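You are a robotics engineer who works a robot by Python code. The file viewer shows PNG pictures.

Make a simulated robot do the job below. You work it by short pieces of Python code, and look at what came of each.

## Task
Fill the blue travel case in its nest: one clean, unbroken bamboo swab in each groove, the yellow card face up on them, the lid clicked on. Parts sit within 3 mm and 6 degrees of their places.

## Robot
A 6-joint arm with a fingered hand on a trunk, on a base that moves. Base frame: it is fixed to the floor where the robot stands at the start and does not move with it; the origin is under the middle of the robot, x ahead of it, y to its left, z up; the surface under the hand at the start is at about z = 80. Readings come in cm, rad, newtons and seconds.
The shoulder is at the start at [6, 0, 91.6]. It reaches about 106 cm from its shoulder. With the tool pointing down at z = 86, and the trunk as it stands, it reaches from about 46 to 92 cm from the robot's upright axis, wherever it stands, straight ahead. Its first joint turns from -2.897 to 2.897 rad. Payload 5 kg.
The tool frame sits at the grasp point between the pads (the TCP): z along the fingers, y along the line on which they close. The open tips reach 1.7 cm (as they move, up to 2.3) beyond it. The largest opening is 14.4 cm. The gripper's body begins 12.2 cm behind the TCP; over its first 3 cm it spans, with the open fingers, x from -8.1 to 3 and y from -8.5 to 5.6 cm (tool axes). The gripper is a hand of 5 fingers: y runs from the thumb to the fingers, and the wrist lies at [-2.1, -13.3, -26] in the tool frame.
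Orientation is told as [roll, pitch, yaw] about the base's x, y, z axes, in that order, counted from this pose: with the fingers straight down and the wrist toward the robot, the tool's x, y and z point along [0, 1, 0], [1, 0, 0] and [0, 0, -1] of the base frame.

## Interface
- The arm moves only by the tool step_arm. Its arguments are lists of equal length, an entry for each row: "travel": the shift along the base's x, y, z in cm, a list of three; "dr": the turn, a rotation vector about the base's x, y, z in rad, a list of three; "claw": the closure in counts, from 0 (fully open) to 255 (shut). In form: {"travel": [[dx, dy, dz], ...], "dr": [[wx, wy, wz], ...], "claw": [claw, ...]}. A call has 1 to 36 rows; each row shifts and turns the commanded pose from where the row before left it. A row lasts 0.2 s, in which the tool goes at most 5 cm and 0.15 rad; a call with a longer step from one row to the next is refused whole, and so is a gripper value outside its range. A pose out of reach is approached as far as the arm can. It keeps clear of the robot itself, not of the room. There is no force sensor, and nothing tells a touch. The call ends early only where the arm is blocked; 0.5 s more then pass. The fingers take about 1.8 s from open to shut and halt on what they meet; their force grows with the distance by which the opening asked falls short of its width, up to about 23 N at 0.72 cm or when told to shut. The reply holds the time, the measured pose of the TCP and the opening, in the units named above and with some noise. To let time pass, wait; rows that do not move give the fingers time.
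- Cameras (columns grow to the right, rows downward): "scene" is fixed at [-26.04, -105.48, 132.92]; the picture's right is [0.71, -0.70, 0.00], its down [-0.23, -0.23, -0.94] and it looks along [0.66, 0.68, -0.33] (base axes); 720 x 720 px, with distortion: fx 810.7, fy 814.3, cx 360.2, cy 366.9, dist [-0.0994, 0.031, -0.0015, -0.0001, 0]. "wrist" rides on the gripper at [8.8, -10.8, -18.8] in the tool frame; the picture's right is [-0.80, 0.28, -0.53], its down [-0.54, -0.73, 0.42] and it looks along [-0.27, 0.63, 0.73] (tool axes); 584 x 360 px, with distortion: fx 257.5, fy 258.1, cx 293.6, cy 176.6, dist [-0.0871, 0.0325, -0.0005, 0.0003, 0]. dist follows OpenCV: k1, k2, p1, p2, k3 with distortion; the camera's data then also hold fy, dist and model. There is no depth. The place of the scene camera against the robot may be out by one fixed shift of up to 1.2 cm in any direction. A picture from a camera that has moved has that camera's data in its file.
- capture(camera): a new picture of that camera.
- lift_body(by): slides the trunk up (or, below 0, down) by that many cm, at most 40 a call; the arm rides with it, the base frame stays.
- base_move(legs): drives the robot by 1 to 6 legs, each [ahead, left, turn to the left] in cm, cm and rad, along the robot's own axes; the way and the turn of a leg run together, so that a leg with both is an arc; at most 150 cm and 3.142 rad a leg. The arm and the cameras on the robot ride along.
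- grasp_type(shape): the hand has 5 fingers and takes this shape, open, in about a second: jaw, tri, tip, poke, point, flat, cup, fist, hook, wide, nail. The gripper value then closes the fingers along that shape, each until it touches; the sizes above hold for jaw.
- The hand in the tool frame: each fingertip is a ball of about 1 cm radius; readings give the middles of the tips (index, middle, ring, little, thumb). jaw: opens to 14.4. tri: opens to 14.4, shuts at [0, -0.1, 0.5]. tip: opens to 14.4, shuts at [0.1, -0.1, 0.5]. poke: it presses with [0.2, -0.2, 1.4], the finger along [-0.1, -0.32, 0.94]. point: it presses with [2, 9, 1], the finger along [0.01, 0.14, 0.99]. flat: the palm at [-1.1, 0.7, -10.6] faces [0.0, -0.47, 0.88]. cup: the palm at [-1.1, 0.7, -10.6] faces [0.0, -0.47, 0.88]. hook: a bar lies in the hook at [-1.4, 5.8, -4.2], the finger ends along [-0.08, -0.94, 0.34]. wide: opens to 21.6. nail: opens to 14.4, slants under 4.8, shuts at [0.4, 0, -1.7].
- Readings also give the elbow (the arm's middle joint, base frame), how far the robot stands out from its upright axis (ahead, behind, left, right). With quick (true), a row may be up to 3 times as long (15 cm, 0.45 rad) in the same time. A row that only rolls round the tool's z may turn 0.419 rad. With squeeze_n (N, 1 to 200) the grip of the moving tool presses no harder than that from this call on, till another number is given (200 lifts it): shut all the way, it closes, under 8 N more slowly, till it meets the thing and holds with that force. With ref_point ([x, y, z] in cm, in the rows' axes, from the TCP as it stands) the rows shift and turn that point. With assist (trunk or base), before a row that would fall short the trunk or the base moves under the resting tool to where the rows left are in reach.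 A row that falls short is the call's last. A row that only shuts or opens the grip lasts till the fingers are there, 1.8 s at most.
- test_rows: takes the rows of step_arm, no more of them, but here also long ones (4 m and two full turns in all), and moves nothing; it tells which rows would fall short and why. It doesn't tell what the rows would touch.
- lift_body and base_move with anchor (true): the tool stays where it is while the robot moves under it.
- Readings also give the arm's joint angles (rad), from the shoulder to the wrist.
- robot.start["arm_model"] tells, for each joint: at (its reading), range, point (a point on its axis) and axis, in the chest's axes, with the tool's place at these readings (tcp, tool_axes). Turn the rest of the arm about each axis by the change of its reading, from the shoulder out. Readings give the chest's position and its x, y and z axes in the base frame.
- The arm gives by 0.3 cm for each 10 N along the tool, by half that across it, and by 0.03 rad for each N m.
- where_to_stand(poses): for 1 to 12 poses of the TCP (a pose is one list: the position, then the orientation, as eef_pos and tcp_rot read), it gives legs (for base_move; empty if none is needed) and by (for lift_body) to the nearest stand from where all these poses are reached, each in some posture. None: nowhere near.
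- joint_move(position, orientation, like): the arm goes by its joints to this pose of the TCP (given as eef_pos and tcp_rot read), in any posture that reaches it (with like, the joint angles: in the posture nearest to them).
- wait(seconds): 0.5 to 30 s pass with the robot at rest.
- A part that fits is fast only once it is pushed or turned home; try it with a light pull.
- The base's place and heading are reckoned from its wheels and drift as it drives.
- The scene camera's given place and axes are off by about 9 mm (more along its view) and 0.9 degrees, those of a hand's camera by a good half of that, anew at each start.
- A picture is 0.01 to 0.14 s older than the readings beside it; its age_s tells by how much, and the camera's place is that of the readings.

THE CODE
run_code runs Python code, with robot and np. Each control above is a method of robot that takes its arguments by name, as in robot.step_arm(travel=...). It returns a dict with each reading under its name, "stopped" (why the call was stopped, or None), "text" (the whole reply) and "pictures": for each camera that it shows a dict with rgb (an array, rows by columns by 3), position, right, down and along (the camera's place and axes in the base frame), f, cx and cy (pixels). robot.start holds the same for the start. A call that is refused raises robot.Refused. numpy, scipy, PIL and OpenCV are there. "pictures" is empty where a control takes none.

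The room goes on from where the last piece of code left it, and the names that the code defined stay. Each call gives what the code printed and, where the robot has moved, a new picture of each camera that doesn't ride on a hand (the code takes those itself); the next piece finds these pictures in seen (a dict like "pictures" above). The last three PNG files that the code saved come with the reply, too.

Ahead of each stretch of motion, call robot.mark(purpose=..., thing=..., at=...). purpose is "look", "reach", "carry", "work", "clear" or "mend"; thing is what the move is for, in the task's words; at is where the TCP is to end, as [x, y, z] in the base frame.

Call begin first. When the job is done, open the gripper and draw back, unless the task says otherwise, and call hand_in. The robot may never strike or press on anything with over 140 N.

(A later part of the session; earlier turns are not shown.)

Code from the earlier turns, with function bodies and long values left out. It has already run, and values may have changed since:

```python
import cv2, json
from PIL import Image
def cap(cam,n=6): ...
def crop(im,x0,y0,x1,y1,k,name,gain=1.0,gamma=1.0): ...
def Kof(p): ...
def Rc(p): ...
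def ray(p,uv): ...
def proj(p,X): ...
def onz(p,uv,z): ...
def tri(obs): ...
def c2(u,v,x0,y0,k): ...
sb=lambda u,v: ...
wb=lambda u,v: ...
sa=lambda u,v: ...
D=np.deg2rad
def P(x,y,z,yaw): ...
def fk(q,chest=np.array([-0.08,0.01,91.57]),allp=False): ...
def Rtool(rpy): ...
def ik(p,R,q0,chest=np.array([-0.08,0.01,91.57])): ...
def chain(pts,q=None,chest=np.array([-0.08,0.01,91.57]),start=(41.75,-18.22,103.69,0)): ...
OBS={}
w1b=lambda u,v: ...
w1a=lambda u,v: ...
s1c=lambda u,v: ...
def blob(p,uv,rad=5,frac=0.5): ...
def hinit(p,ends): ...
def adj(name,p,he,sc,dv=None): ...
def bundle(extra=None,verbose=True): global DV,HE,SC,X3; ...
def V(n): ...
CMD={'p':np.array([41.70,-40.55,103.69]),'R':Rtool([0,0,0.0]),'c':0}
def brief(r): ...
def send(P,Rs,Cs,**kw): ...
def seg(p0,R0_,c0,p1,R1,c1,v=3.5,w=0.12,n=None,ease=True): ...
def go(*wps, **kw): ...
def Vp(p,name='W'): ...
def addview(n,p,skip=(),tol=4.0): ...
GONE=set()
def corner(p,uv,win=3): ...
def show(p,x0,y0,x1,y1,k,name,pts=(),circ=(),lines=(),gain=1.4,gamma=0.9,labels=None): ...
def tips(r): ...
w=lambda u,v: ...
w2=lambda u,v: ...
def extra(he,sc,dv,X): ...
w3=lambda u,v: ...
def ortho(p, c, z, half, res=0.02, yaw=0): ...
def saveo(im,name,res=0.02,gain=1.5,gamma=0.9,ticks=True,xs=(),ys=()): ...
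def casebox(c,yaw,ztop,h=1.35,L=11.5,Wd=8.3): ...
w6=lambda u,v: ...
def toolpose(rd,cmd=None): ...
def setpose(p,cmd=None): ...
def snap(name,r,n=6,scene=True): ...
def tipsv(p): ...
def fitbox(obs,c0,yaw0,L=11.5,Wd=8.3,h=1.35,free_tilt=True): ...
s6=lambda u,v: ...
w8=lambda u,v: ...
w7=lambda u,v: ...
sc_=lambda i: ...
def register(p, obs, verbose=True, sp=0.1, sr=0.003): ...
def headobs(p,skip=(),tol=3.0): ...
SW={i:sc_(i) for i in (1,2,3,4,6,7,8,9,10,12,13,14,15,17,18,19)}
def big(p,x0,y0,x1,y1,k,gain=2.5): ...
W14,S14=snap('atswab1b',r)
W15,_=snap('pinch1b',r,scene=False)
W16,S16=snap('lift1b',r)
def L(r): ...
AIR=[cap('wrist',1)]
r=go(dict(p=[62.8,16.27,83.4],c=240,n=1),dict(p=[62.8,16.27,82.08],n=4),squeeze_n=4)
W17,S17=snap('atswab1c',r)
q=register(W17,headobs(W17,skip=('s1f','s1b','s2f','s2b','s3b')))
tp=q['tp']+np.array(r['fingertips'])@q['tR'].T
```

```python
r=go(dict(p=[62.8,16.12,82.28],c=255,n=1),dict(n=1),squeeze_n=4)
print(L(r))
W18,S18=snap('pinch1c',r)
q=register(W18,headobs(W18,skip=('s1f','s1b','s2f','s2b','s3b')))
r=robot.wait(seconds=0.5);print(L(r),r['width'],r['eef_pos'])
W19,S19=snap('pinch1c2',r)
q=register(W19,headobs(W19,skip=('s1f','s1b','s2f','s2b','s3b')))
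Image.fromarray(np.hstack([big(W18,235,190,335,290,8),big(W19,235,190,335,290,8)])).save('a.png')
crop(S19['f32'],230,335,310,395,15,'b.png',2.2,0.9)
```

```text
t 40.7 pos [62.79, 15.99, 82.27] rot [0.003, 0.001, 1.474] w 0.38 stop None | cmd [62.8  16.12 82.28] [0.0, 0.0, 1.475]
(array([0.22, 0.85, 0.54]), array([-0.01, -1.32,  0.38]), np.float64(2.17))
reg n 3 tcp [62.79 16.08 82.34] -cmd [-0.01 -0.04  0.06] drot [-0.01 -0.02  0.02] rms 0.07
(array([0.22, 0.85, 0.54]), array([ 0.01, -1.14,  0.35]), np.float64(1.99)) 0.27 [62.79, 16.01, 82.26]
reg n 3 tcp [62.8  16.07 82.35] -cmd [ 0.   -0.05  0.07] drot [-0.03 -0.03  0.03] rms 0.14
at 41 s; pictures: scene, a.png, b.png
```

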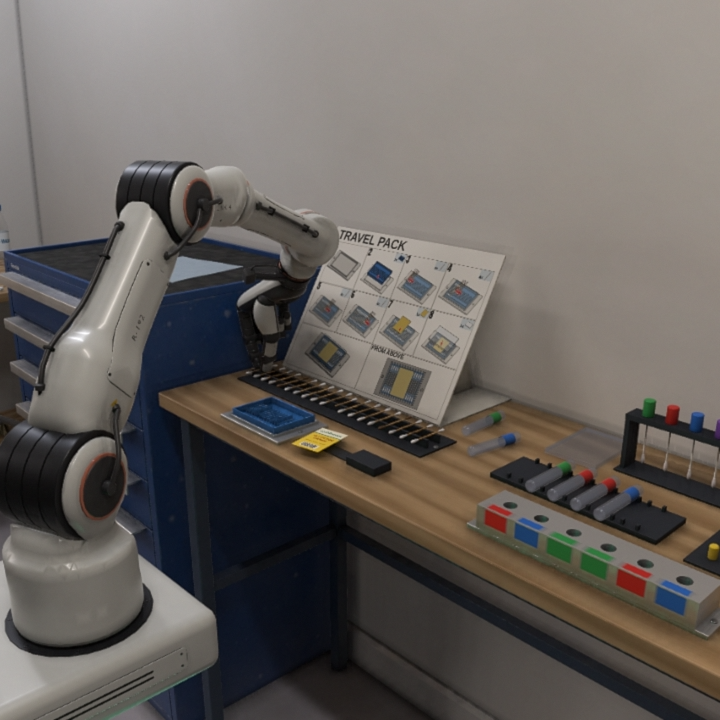

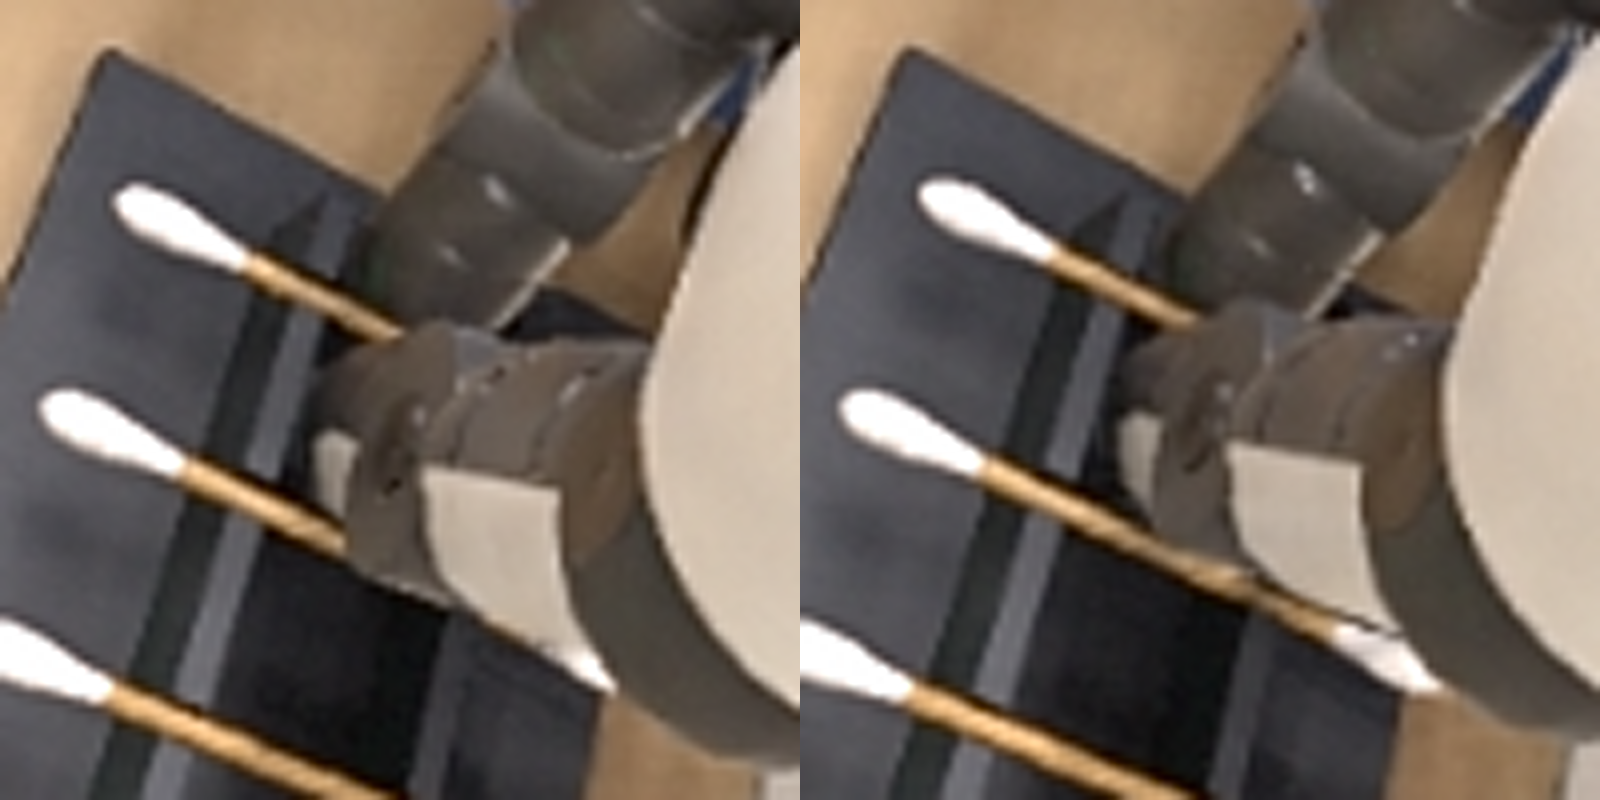

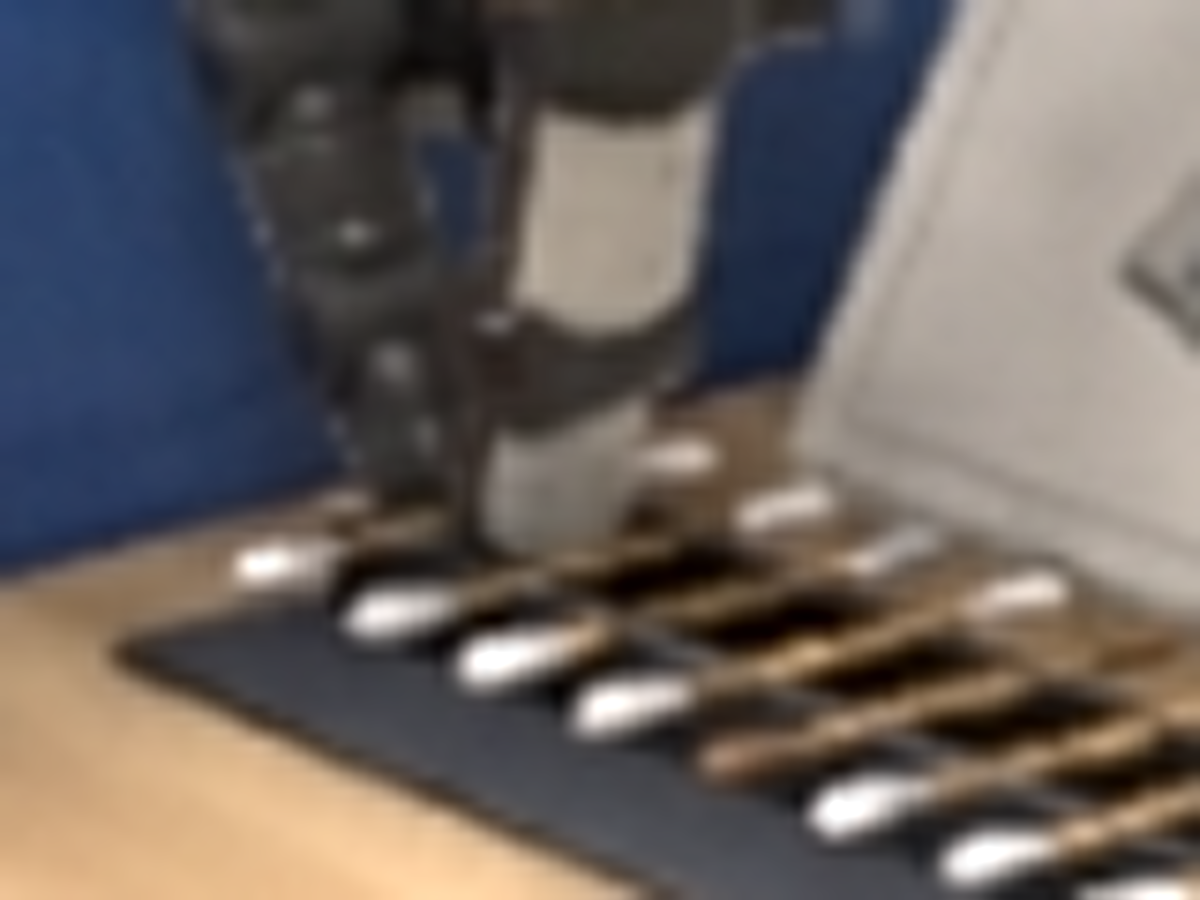

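```python
robot.mark(purpose='carry',thing='bamboo swab',at=[50.5,1.6,83.5])
r=go(dict(p=CMD['p']+[0,0,2.0],n=3,ease=False))
print(L(r))
W20,S20=snap('lift1c',r)
Image.fromarray(np.hstack([big(W19,235,190,335,290,8),big(W20,235,190,335,290,8)])).save('a.png')
crop(S20['f32'],230,335,310,395,15,'b.png',2.2,0.9)
```

```text
t 42.2 pos [62.85, 16.06, 84.26] rot [0.004, 0.0, 1.472] w 0.35 stop None | cmd [62.8  16.12 84.28] [0.0, 0.0, 1.475]
(array([0.22, 0.85, 0.54]), array([ 0.01, -1.14,  0.35]), np.float64(1.99))
at 42 s; pictures: scene, a.png, b.png
```

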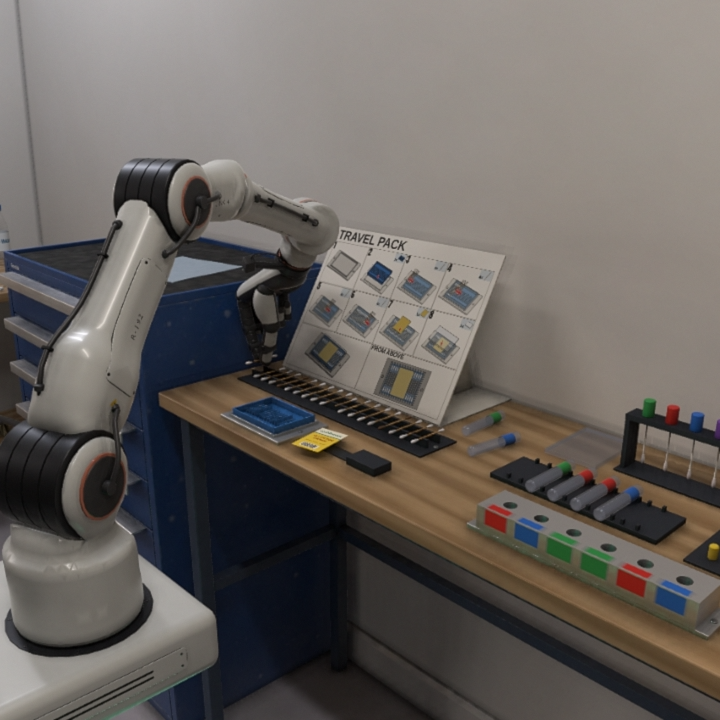

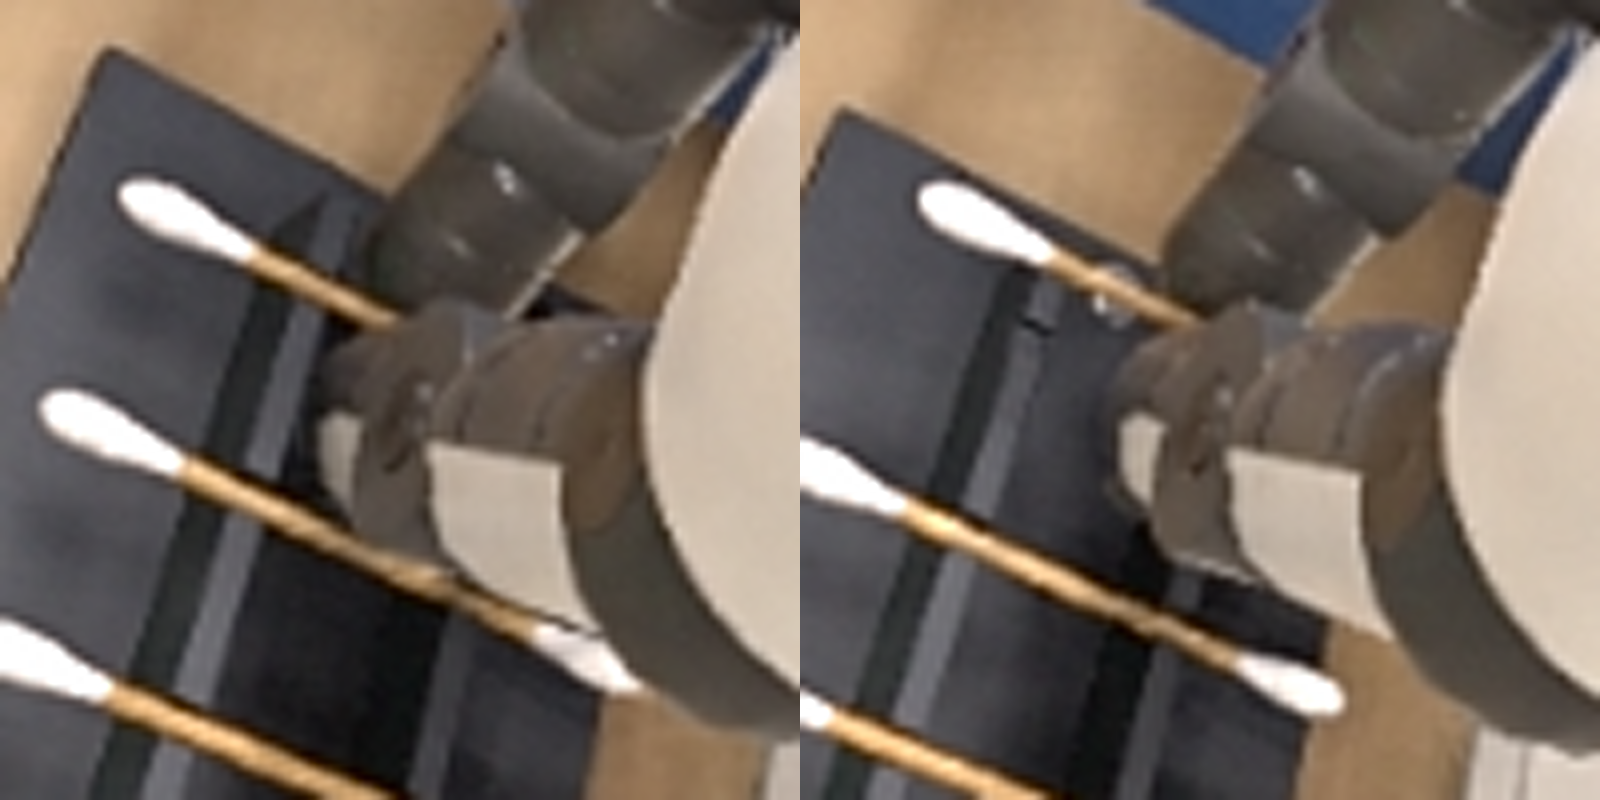

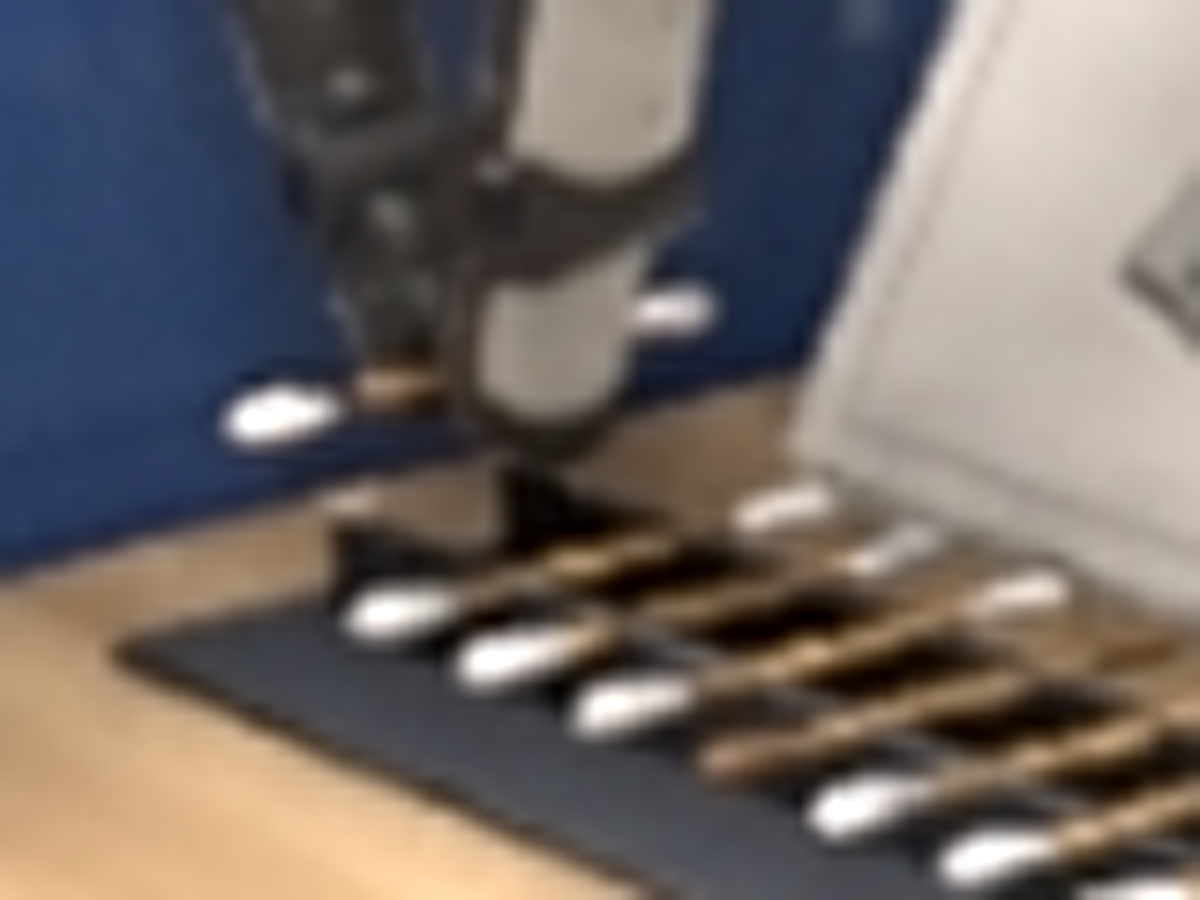

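```python
GONE.add(1)
qs=V('S');q=V('W8')
ob=[(q,(-1,1,0),OBS['W8']['kFL'],.4),(q,(-1,-1,0),OBS['W8']['kFR'],.4),(q,(1,1,0),OBS['W8']['kBL'],.4)]+[(qs,s,OBS['S'][k],.5) for k,s in(('kFL',(-1,1,0)),('kFR',(-1,-1,0)),('kBL',(1,1,0)),('kBR',(1,-1,0)))]
KB=fitbox(ob,[50.3,-3.6,82.2],-1.5,free_tilt=False)
def groove(j):
    s=5.25-0.7*(j-1); return np.array([KB[0]-s*np.sin(KB[3]),KB[1]+s*np.cos(KB[3]),81.4])
def shaftpts(p,A,B,n=8):
    # sub-pixel centre line of the bamboo between image points A and B
    A=np.array(A);B=np.array(B);d=(B-A)/np.linalg.norm(B-A);nn=np.array([-d[1],d[0]]);out=[]
    im=p['f32'].astype(np.float32);t=np.linspace(-4.5,4.5,37)
    for s in np.linspace(0,1,n):
        c=A+(B-A)*s;xy=(c+t[:,None]*nn).astype(np.float32)
        v=cv2.remap(im,xy[None,:,0],xy[None,:,1],cv2.INTER_CUBIC)[0];v=v[:,0]
        i=np.argmax(v*np.exp(-(t/4)**2));lo=max(v[:i+1].min(),v[i:].min());th=(v[i]+lo)/2
        if v[i]-lo<12: continue
        a=i
        while a>0 and v[a]>th:a-=1
        b=i
        while b<len(t)-1 and v[b]>th:b+=1
        if v[a]>th or v[b]>th: continue
        ta=t[a]+(th-v[a])/(v[a+1]-v[a])*0.25;tb=t[b]-(th-v[b])/(v[b-1]-v[b])*0.25
        out.append(c+nn*(ta+tb)/2)
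    return np.array(out)
def inhand(p,zt=0.42,guess=(0.16,-0.1)):
    # swab in the tool frame, taken as level at tool z = zt
    q=Vp(p);tR,tp=p['tR'],p['tp']
    T=lambda X:(np.atleast_2d(X)-tp)@tR
    def onplane(uv):
        d=ray(q,uv)@tR;o=(q['position']-tp)@tR;return o+d*((zt-o[2])/d[:,2])[:,None]
    ax=np.array([np.cos(D(4.3)),-np.sin(D(4.3)),0])
    c=np.array([guess[0],guess[1],zt])
    uv=proj(q,tp+tR@(c+3.05*ax))[0]; b=blob(p,uv,12)
    if b is None or np.linalg.norm(b-uv)>9: return None
    hd=onplane(b)[0]
    ax=(hd-c)/np.linalg.norm(hd-c)
    sp=shaftpts(p,*proj(q,[tp+tR@(hd-1.0*ax),tp+tR@(hd-2.15*ax)]))
    S_=onplane(sp) if len(sp) else np.zeros((0,3))
    Pts=np.vstack([hd,hd,hd,S_]);k=np.polyfit(Pts[:,0],Pts[:,1],1)
    ax=np.array([1,k[0],0]);ax/=np.linalg.norm(ax)
    return dict(c=hd-3.05*ax,ax=ax,head=hd,uv=b,ang=np.rad2deg(np.arctan(k[0])),n=len(S_))
ih=inhand(W20);print(ih)
q19=register(W19,headobs(W19,skip=('s2f','s2b','s3b')));print((SW[1]-q19['tp'])@q19['tR'],inhand(W19))
print(groove(1))
def place_pose(j,ih,z):
    yaw=90+np.rad2deg(KB[3])+ih['ang']
    R=Rtool([0,0,D(yaw)]);p=groove(j)-R@ih['c'];p[2]=z
    return p,yaw
pp,yy=place_pose(1,ih,84.5);print(pp,yy,Rtool([0,0,D(yy)])@ih['ax'])
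```

```text
box [50.22 -3.58 82.21] [-1.31 -0.   -0.  ] res [ 0.8 -0.3  0.1  0.2 -1.2  0.1  0.6 -0.7  0.4  0.1 -0.2  0.2 -0.7 -0.  -0.  -0. ]
{'c': array([ 0.14, -0.15,  0.42]), 'ax': array([ 1. , -0.1,  0. ]), 'head': array([ 3.17, -0.44,  0.42]), 'uv': array([257.22, 217.13]), 'ang': np.float64(-5.548035988770272), 'n': 8}
reg n 3 tcp [62.8  16.07 82.35] -cmd [ 0.   -0.05  0.07] drot [-0.03 -0.03  0.03] rms 0.14
[ 0.14 -0.16  0.4 ] {'c': array([ 0.13, -0.16,  0.42]), 'ax': array([ 1.  , -0.07,  0.  ]), 'head': array([ 3.17, -0.39,  0.42]), 'uv': array([257.44, 216.61]), 'ang': np.float64(-4.282935180006115), 'n': 8}
[50.34  1.67 81.4 ]
[50.49  1.81 84.5 ] 83.13990990662323 [-1.    0.02  0.  ]
at 42 s; pictures: none, as the robot has not moved
```

```python
robot.mark(purpose='carry',thing='bamboo swab',at=[50.49,1.81,83.85])
mid=(CMD['p']+pp)/2+[0,0,0.8]
def arc(p1,yaw,lift=0.8,n=None,c=None,v=3.2):
    p0,R0_=CMD['p'],CMD['R'];R1=Rtool([0,0,D(yaw)]);p1=np.array(p1,float)
    P,Rs,Cs=seg(p0,R0_,CMD['c'],p1,R1,CMD['c'] if c is None else c,v=v,n=n)
    d=np.linalg.norm(p1-p0)
    P=[p+[0,0,lift*4*(s:=np.linalg.norm(p-p0)/d)*(1-s)] for p in P]
    return P,Rs,Cs
r=send(*arc(pp,yy))
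print(L(r))
W21,S21=snap('hover1',r)
ih=inhand(W21);print(ih)
nestl=casebox(KB,np.rad2deg(KB[3]),KB[2])[:1]
show(Vp(W21),140,150,380,360,6,'a.png',pts=[X3[k] for k in X3 if k.startswith(('nest','scr','k'))],lines=nestl,gain=1.4)
show(Vp(S21,'S'),210,365,350,455,10,'b.png',lines=nestl,gain=1.6)
```

```text
t 43.9 pos [50.37, 1.77, 84.61] rot [0.0, -0.007, 1.449] w 0.37 stop None | cmd [50.49  1.81 84.5 ] [0.0, 0.0, 1.451]
(array([0.22, 0.85, 0.54]), array([ 0.01, -1.18,  0.24]), np.float64(2.03))
{'c': array([ 0.5 , -0.01,  0.42]), 'ax': array([ 1.  , -0.09,  0.  ]), 'head': array([ 3.54, -0.27,  0.42]), 'uv': array([254.39, 213.24]), 'ang': np.float64(-4.914573550631717), 'n': 3}
at 44 s; pictures: scene, a.png, b.png
```

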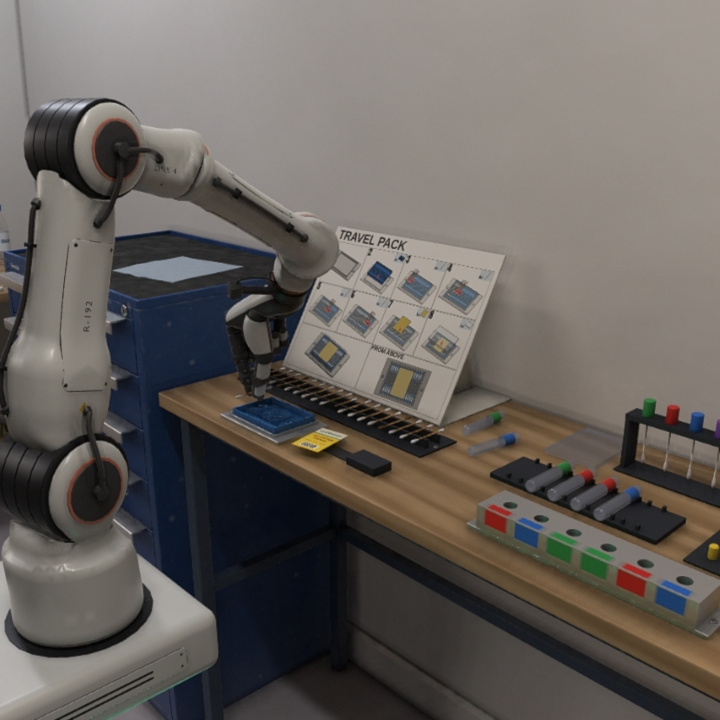

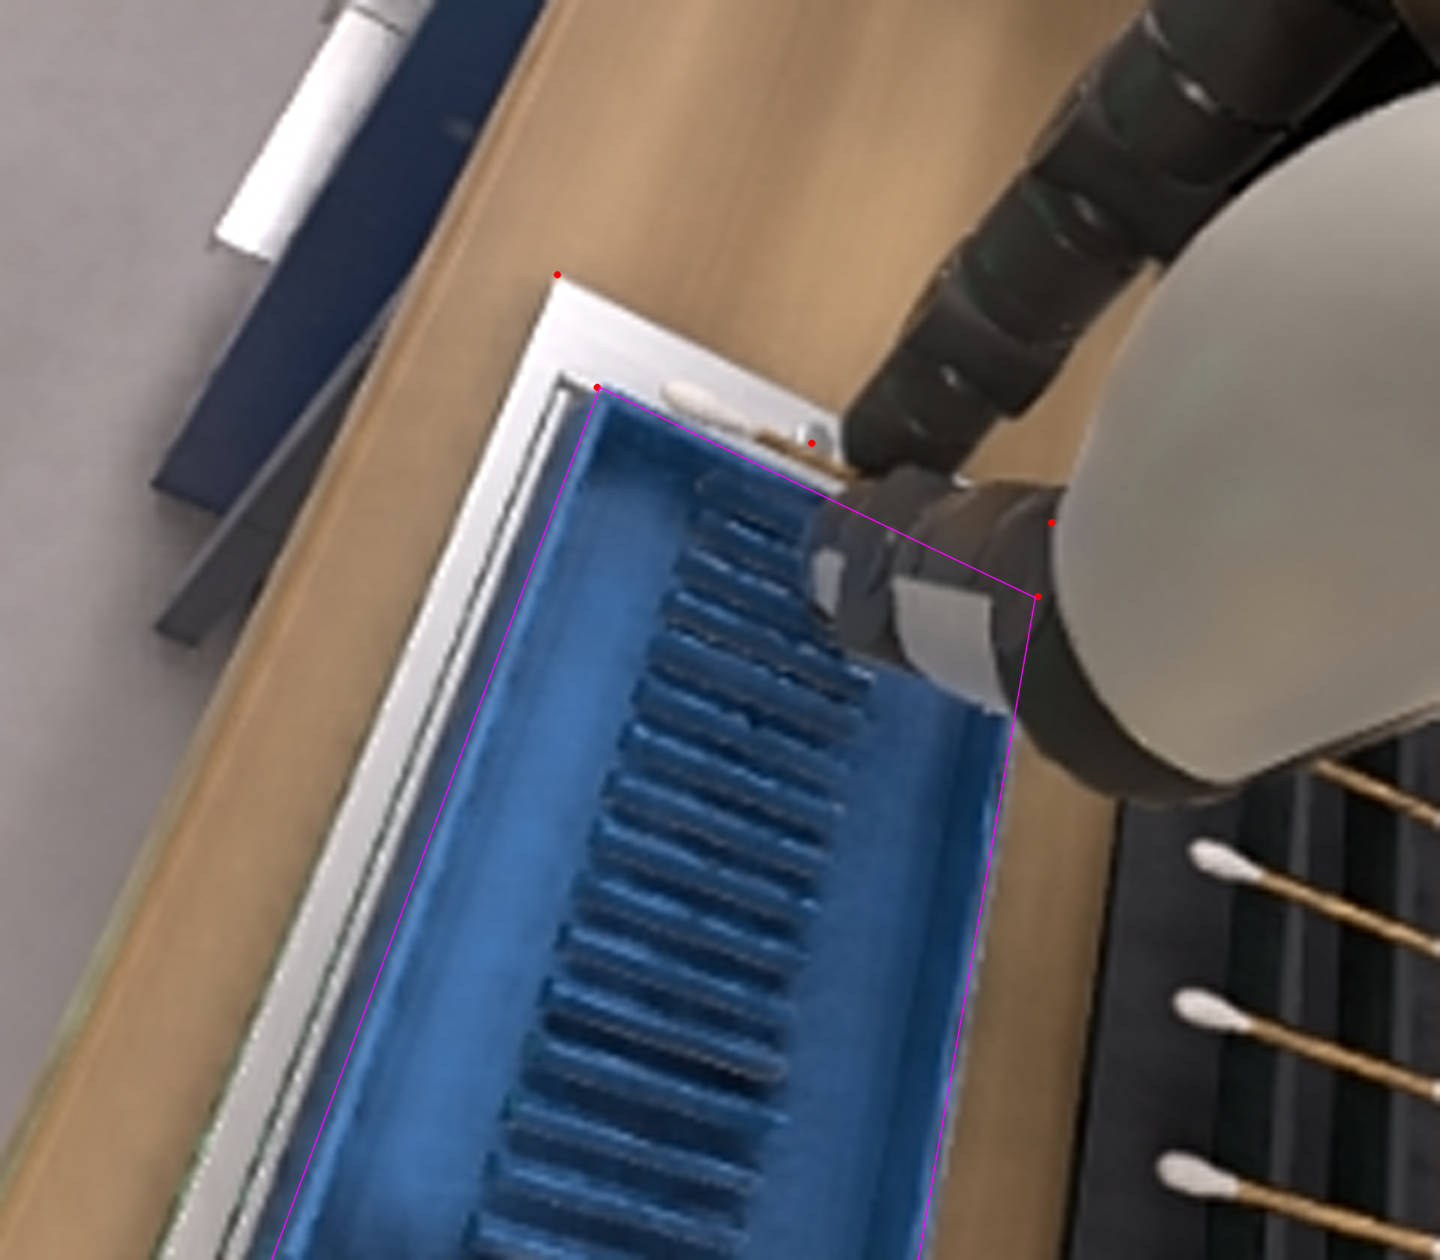

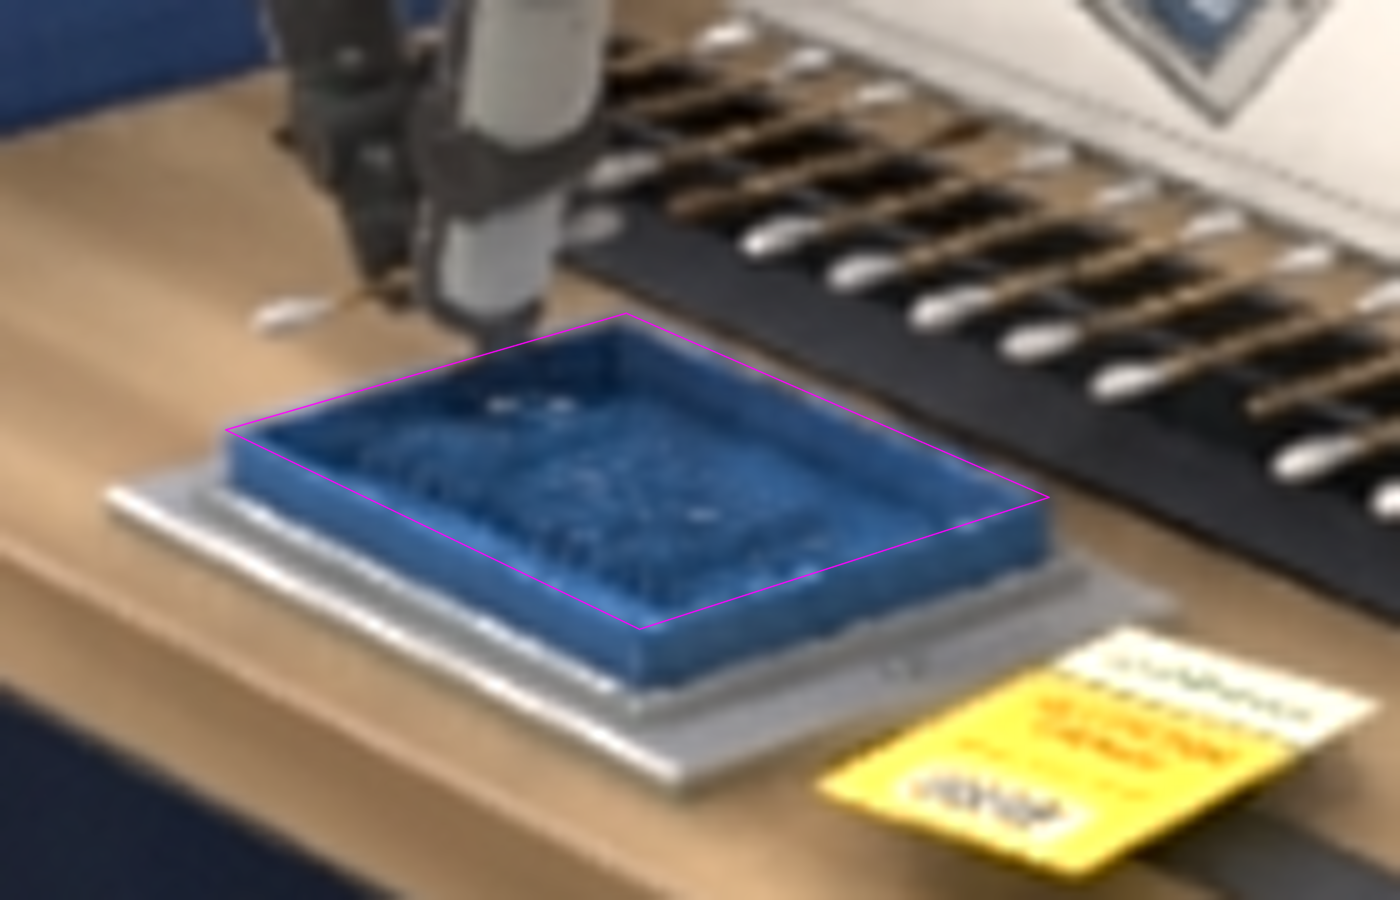

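```python
ih=inhand(W20)
ho=headobs(W21);print([o[2] for o in ho])
q=register(W21,ho)
print('swab',q['tp']+q['tR']@ih['c'],'groove',groove(1), 'unreg',W21['tp']+W21['tR']@ih['c'])
a=saveo(ortho(q,KB,81.66,(5,7),0.0125,np.rad2deg(KB[3])),None,res=0.0125,gain=2.2,ys=np.arange(-5.6,5.7,0.7),xs=(1.8,-1.8))
b=saveo(ortho(q,KB,82.21,(5,7),0.0125,np.rad2deg(KB[3])),None,res=0.0125,gain=2.2,ys=(5.6,5.75,-5.6,-5.75),xs=(4,4.15,-4,-4.15))
Image.fromarray(a).save('a.png');Image.fromarray(b).save('b.png')
Image.fromarray(np.hstack([big(W20,240,200,300,240,12,1.5),big(W21,240,200,300,240,12,1.2)])).save('c.png')
```

```text
['s10f', 's7b', 's8b', 's8f', 's9b', 's9f']
reg n 6 tcp [50.4   1.82 84.61] -cmd [-0.1   0.01  0.11] drot [ 0.05 -0.09 -0.21] rms 0.2
swab [50.24  1.69 84.19] groove [50.34  1.67 81.4 ] unreg [50.3   1.65 84.17]
at 44 s; pictures: a.png, b.png, c.png
```

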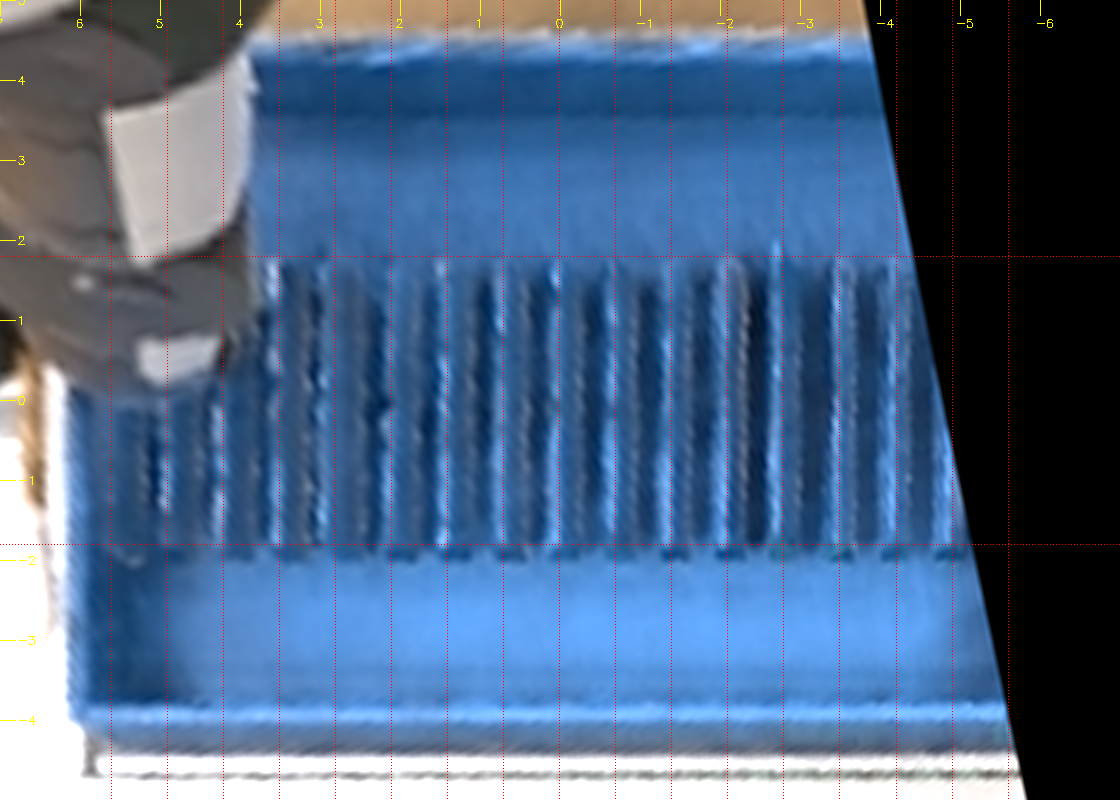

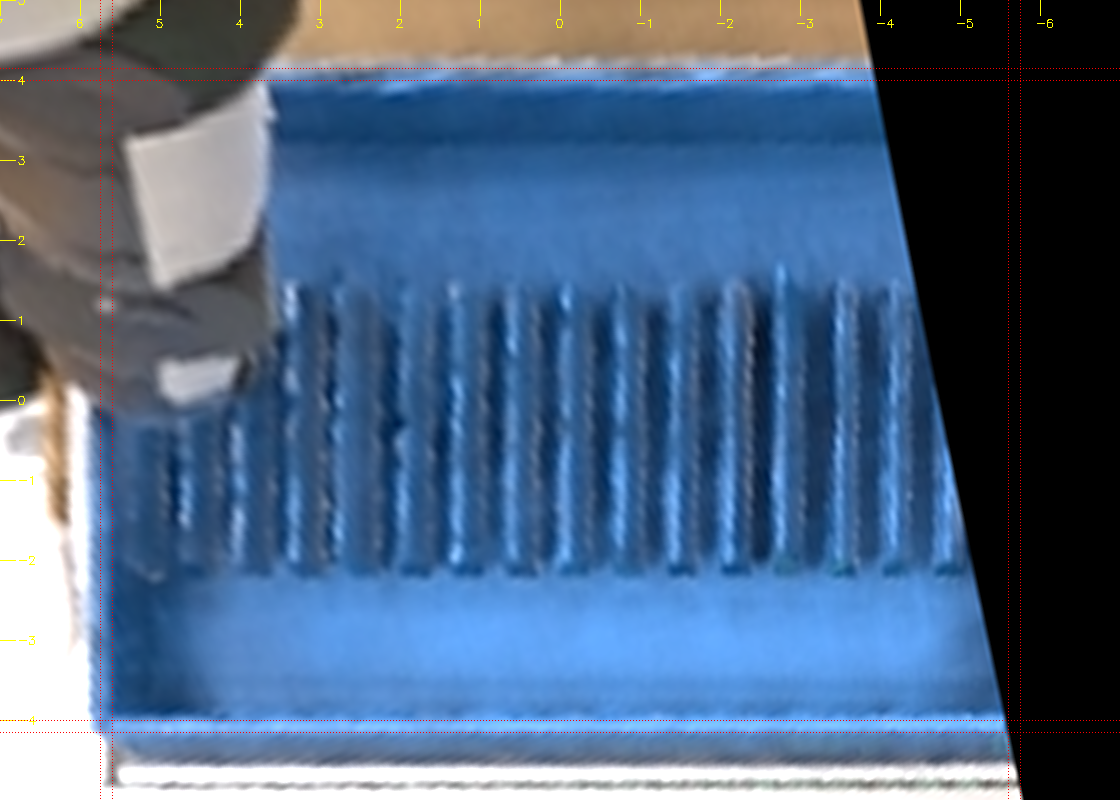

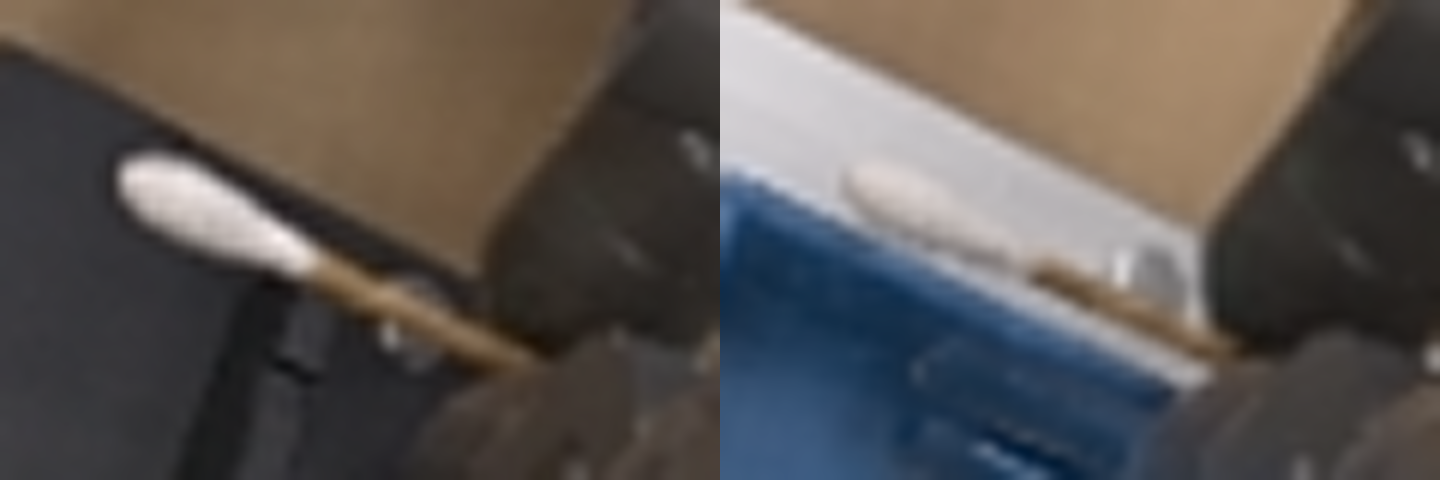

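```python
robot.mark(purpose='carry',thing='bamboo swab',at=[50.57,1.77,83.75])
r=go(dict(p=[50.57,1.77,83.72],n=2))
W22,S22=snap('low1',r,n=3)
q=register(W22,headobs(W22));print('swab',q['tp']+q['tR']@ih['c'],'groove',groove(1))
robot.mark(purpose='clear',thing='bamboo swab',at=[50.57,1.77,83.75])
r=go(dict(c=238,n=1));print(L(r))
W23,S23=snap('rel1',r)
Image.fromarray(np.hstack([big(W22,225,190,335,290,7,1.6),big(W23,225,190,335,290,7,1.6)])).save('a.png')
show(Vp(S23,'S'),210,365,350,455,10,'b.png',gain=1.6)
```

```text
t 44.6 pos [50.52, 1.64, 83.75] rot [0.004, -0.003, 1.449] w 0.37 stop None | cmd [50.57  1.77 83.72] [0.0, 0.0, 1.451]
reg n 5 tcp [50.52  1.73 83.73] -cmd [-0.05 -0.04  0.01] drot [ 0.01 -0.   -0.09] rms 0.14
swab [50.37  1.59 83.31] groove [50.34  1.67 81.4 ]
t 45.9 pos [50.52, 1.64, 83.77] rot [0.002, -0.001, 1.449] w 1.16 stop None | cmd [50.57  1.77 83.72] [0.0, 0.0, 1.451]
(array([0.07, 1.37, 0.5 ]), array([-0.08, -1.62,  0.41]), np.float64(2.99))
at 46 s; pictures: scene, a.png, b.png
```

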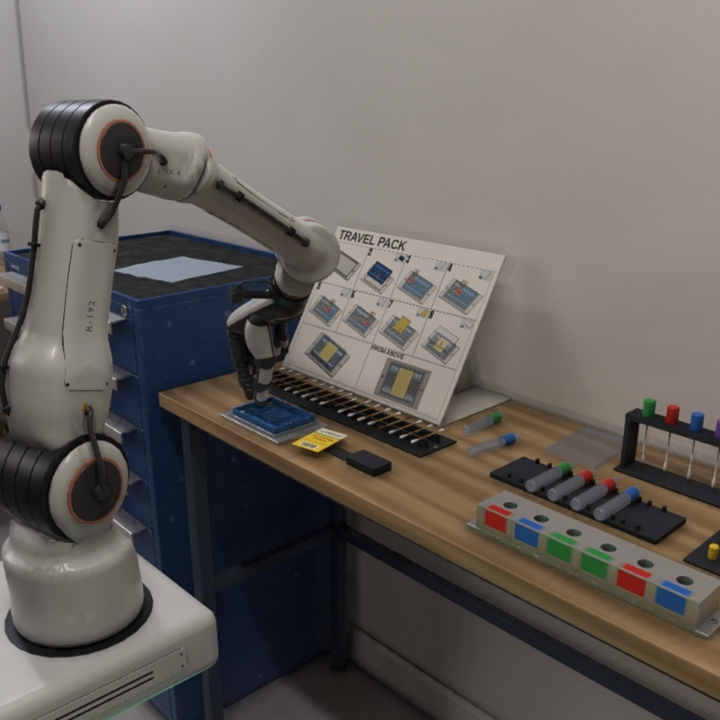

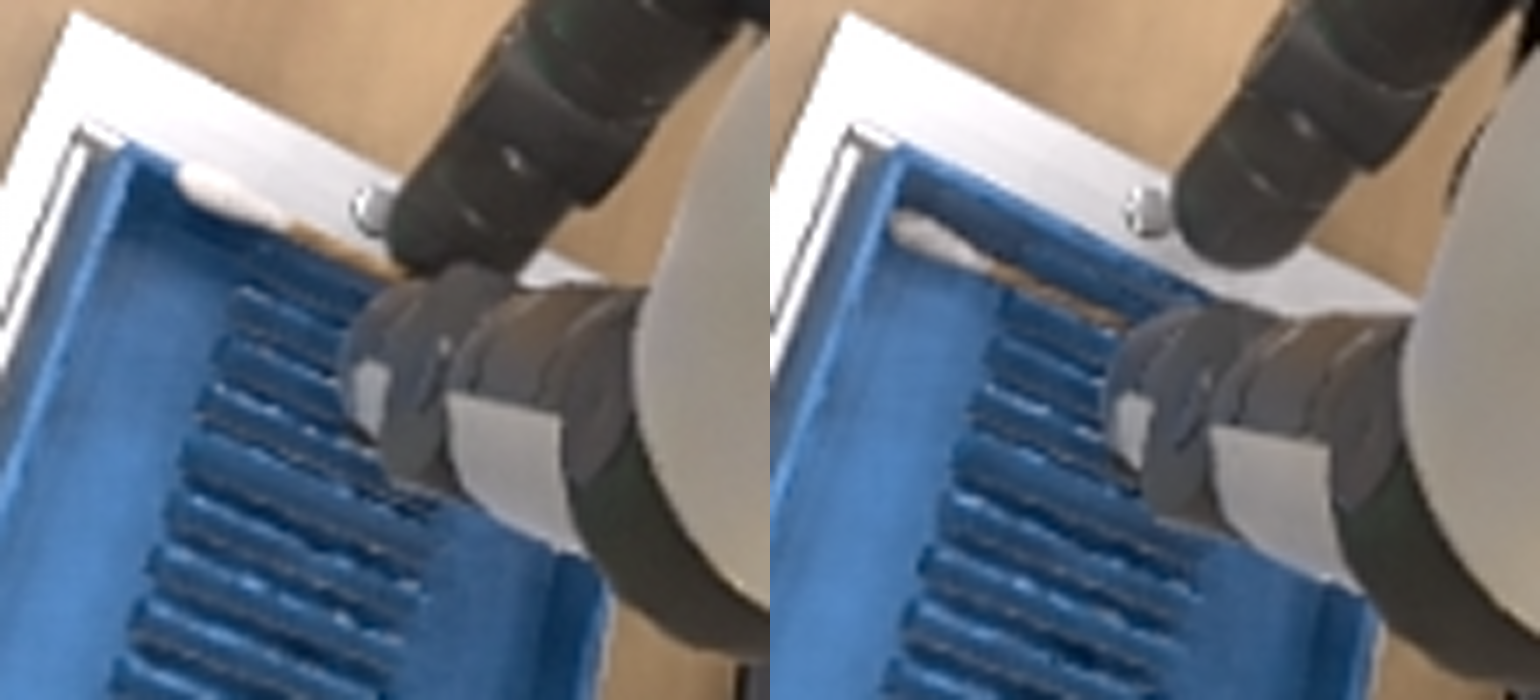

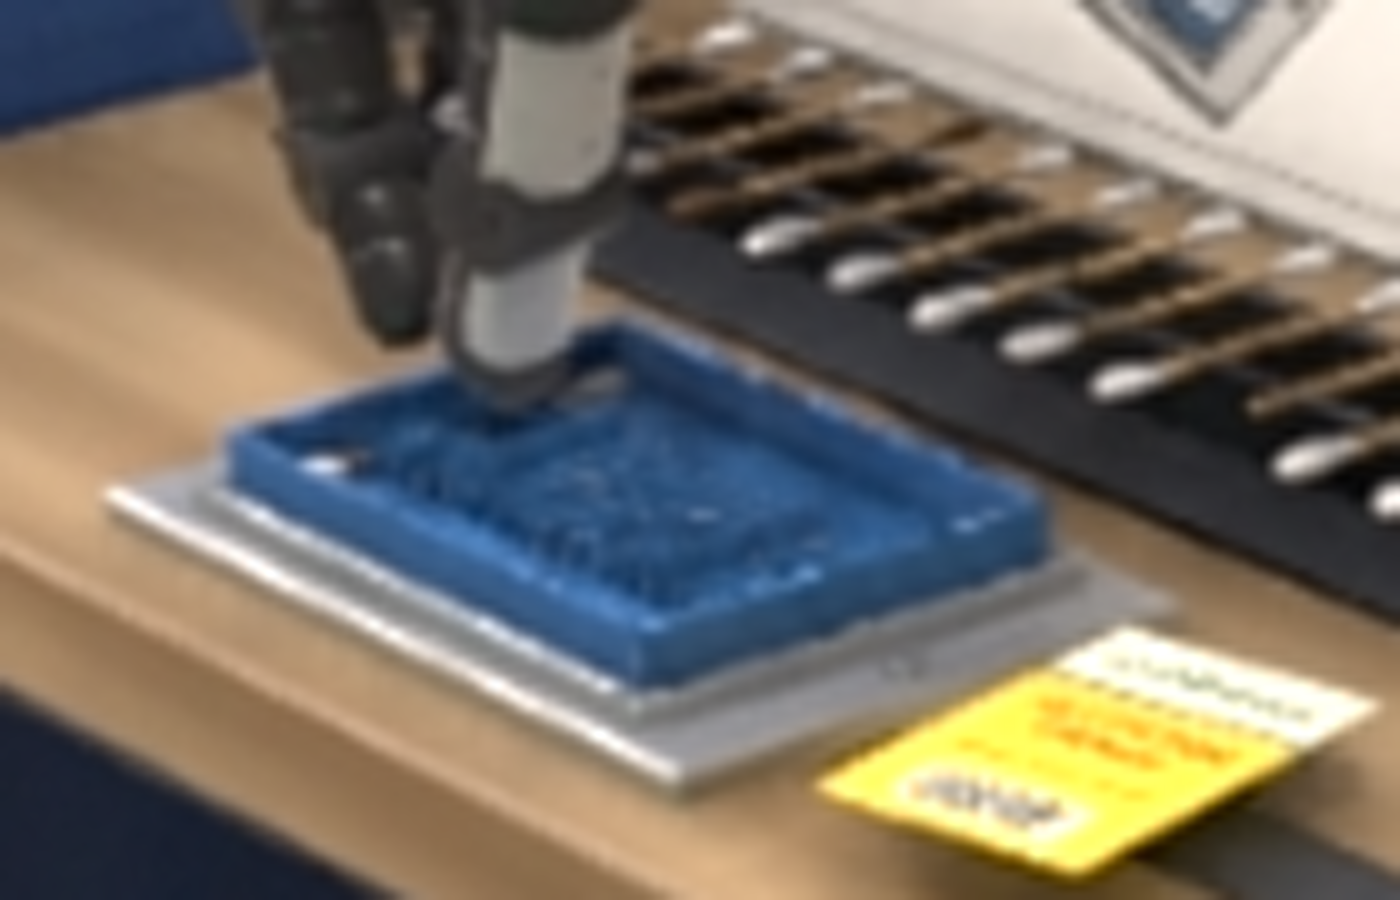

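```python
def caseview(p,name,z=81.42,gain=1.8,q=None):
    if q is None:
        ho=headobs(p); q=register(p,ho,verbose=False) if len(ho)>=2 else Vp(p)
    return saveo(ortho(q,KB,z,(4.8,6.5),0.0125,np.rad2deg(KB[3])),name,res=0.0125,gain=gain,ys=5.25-0.7*np.arange(16))
caseview(W23,'a.png')
def to_swab(i,dy=0.42,c=None):
    tgt=SW[i]+[0.16,dy,0]; tgt[2]=84.1
    robot.mark(purpose='reach',thing='bamboo swab',at=[round(tgt[0],2),round(tgt[1],2),82.3])
    P,Rs,Cs=arc(tgt,84.5,lift=1.3,c=c)
    P[0]=P[0]*[0.5,0.5,1]+CMD['p']*[0.5,0.5,0]+[0,0,0.3]
    if c is not None: Cs=[c]*len(Cs)
    r=send(P,Rs,Cs); print(L(r))
    w_,_=snap('hover_s%d'%i,r,n=4,scene=False); return w_
def measure_rack(w_,i):
    q=register(w_,headobs(w_,skip=('s%df'%i,'s%db'%i)))
    for o in headobs(w_,tol=6):
        if abs(int(o[2][1:-1])-i)<=1: print(' ',o[2],(onz(q,o[1],81.93)[0]-o[0])[:2])
    return q
Wh=to_swab(2); q=measure_rack(Wh,2)
Image.fromarray(big(Wh,215,180,335,300,8)).save('b.png')
```

```text
t 47.6 pos [62.78, 13.65, 83.98] rot [0.007, 0.002, 1.469] w 0.95 stop None | cmd [62.76 13.84 84.1 ] [0.0, 0.0, 1.475]
(array([0.18, 1.45, 0.64]), array([-0.08, -1.62,  0.41]), np.float64(3.07))
reg n 4 tcp [62.75 13.78 84.02] -cmd [-0.01 -0.05 -0.08] drot [ 0.04 -0.03 -0.11] rms 0.32
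  s2f [-0.03 -0.03]
  s3f [-0.    0.03]
at 48 s; pictures: scene, a.png, b.png
```

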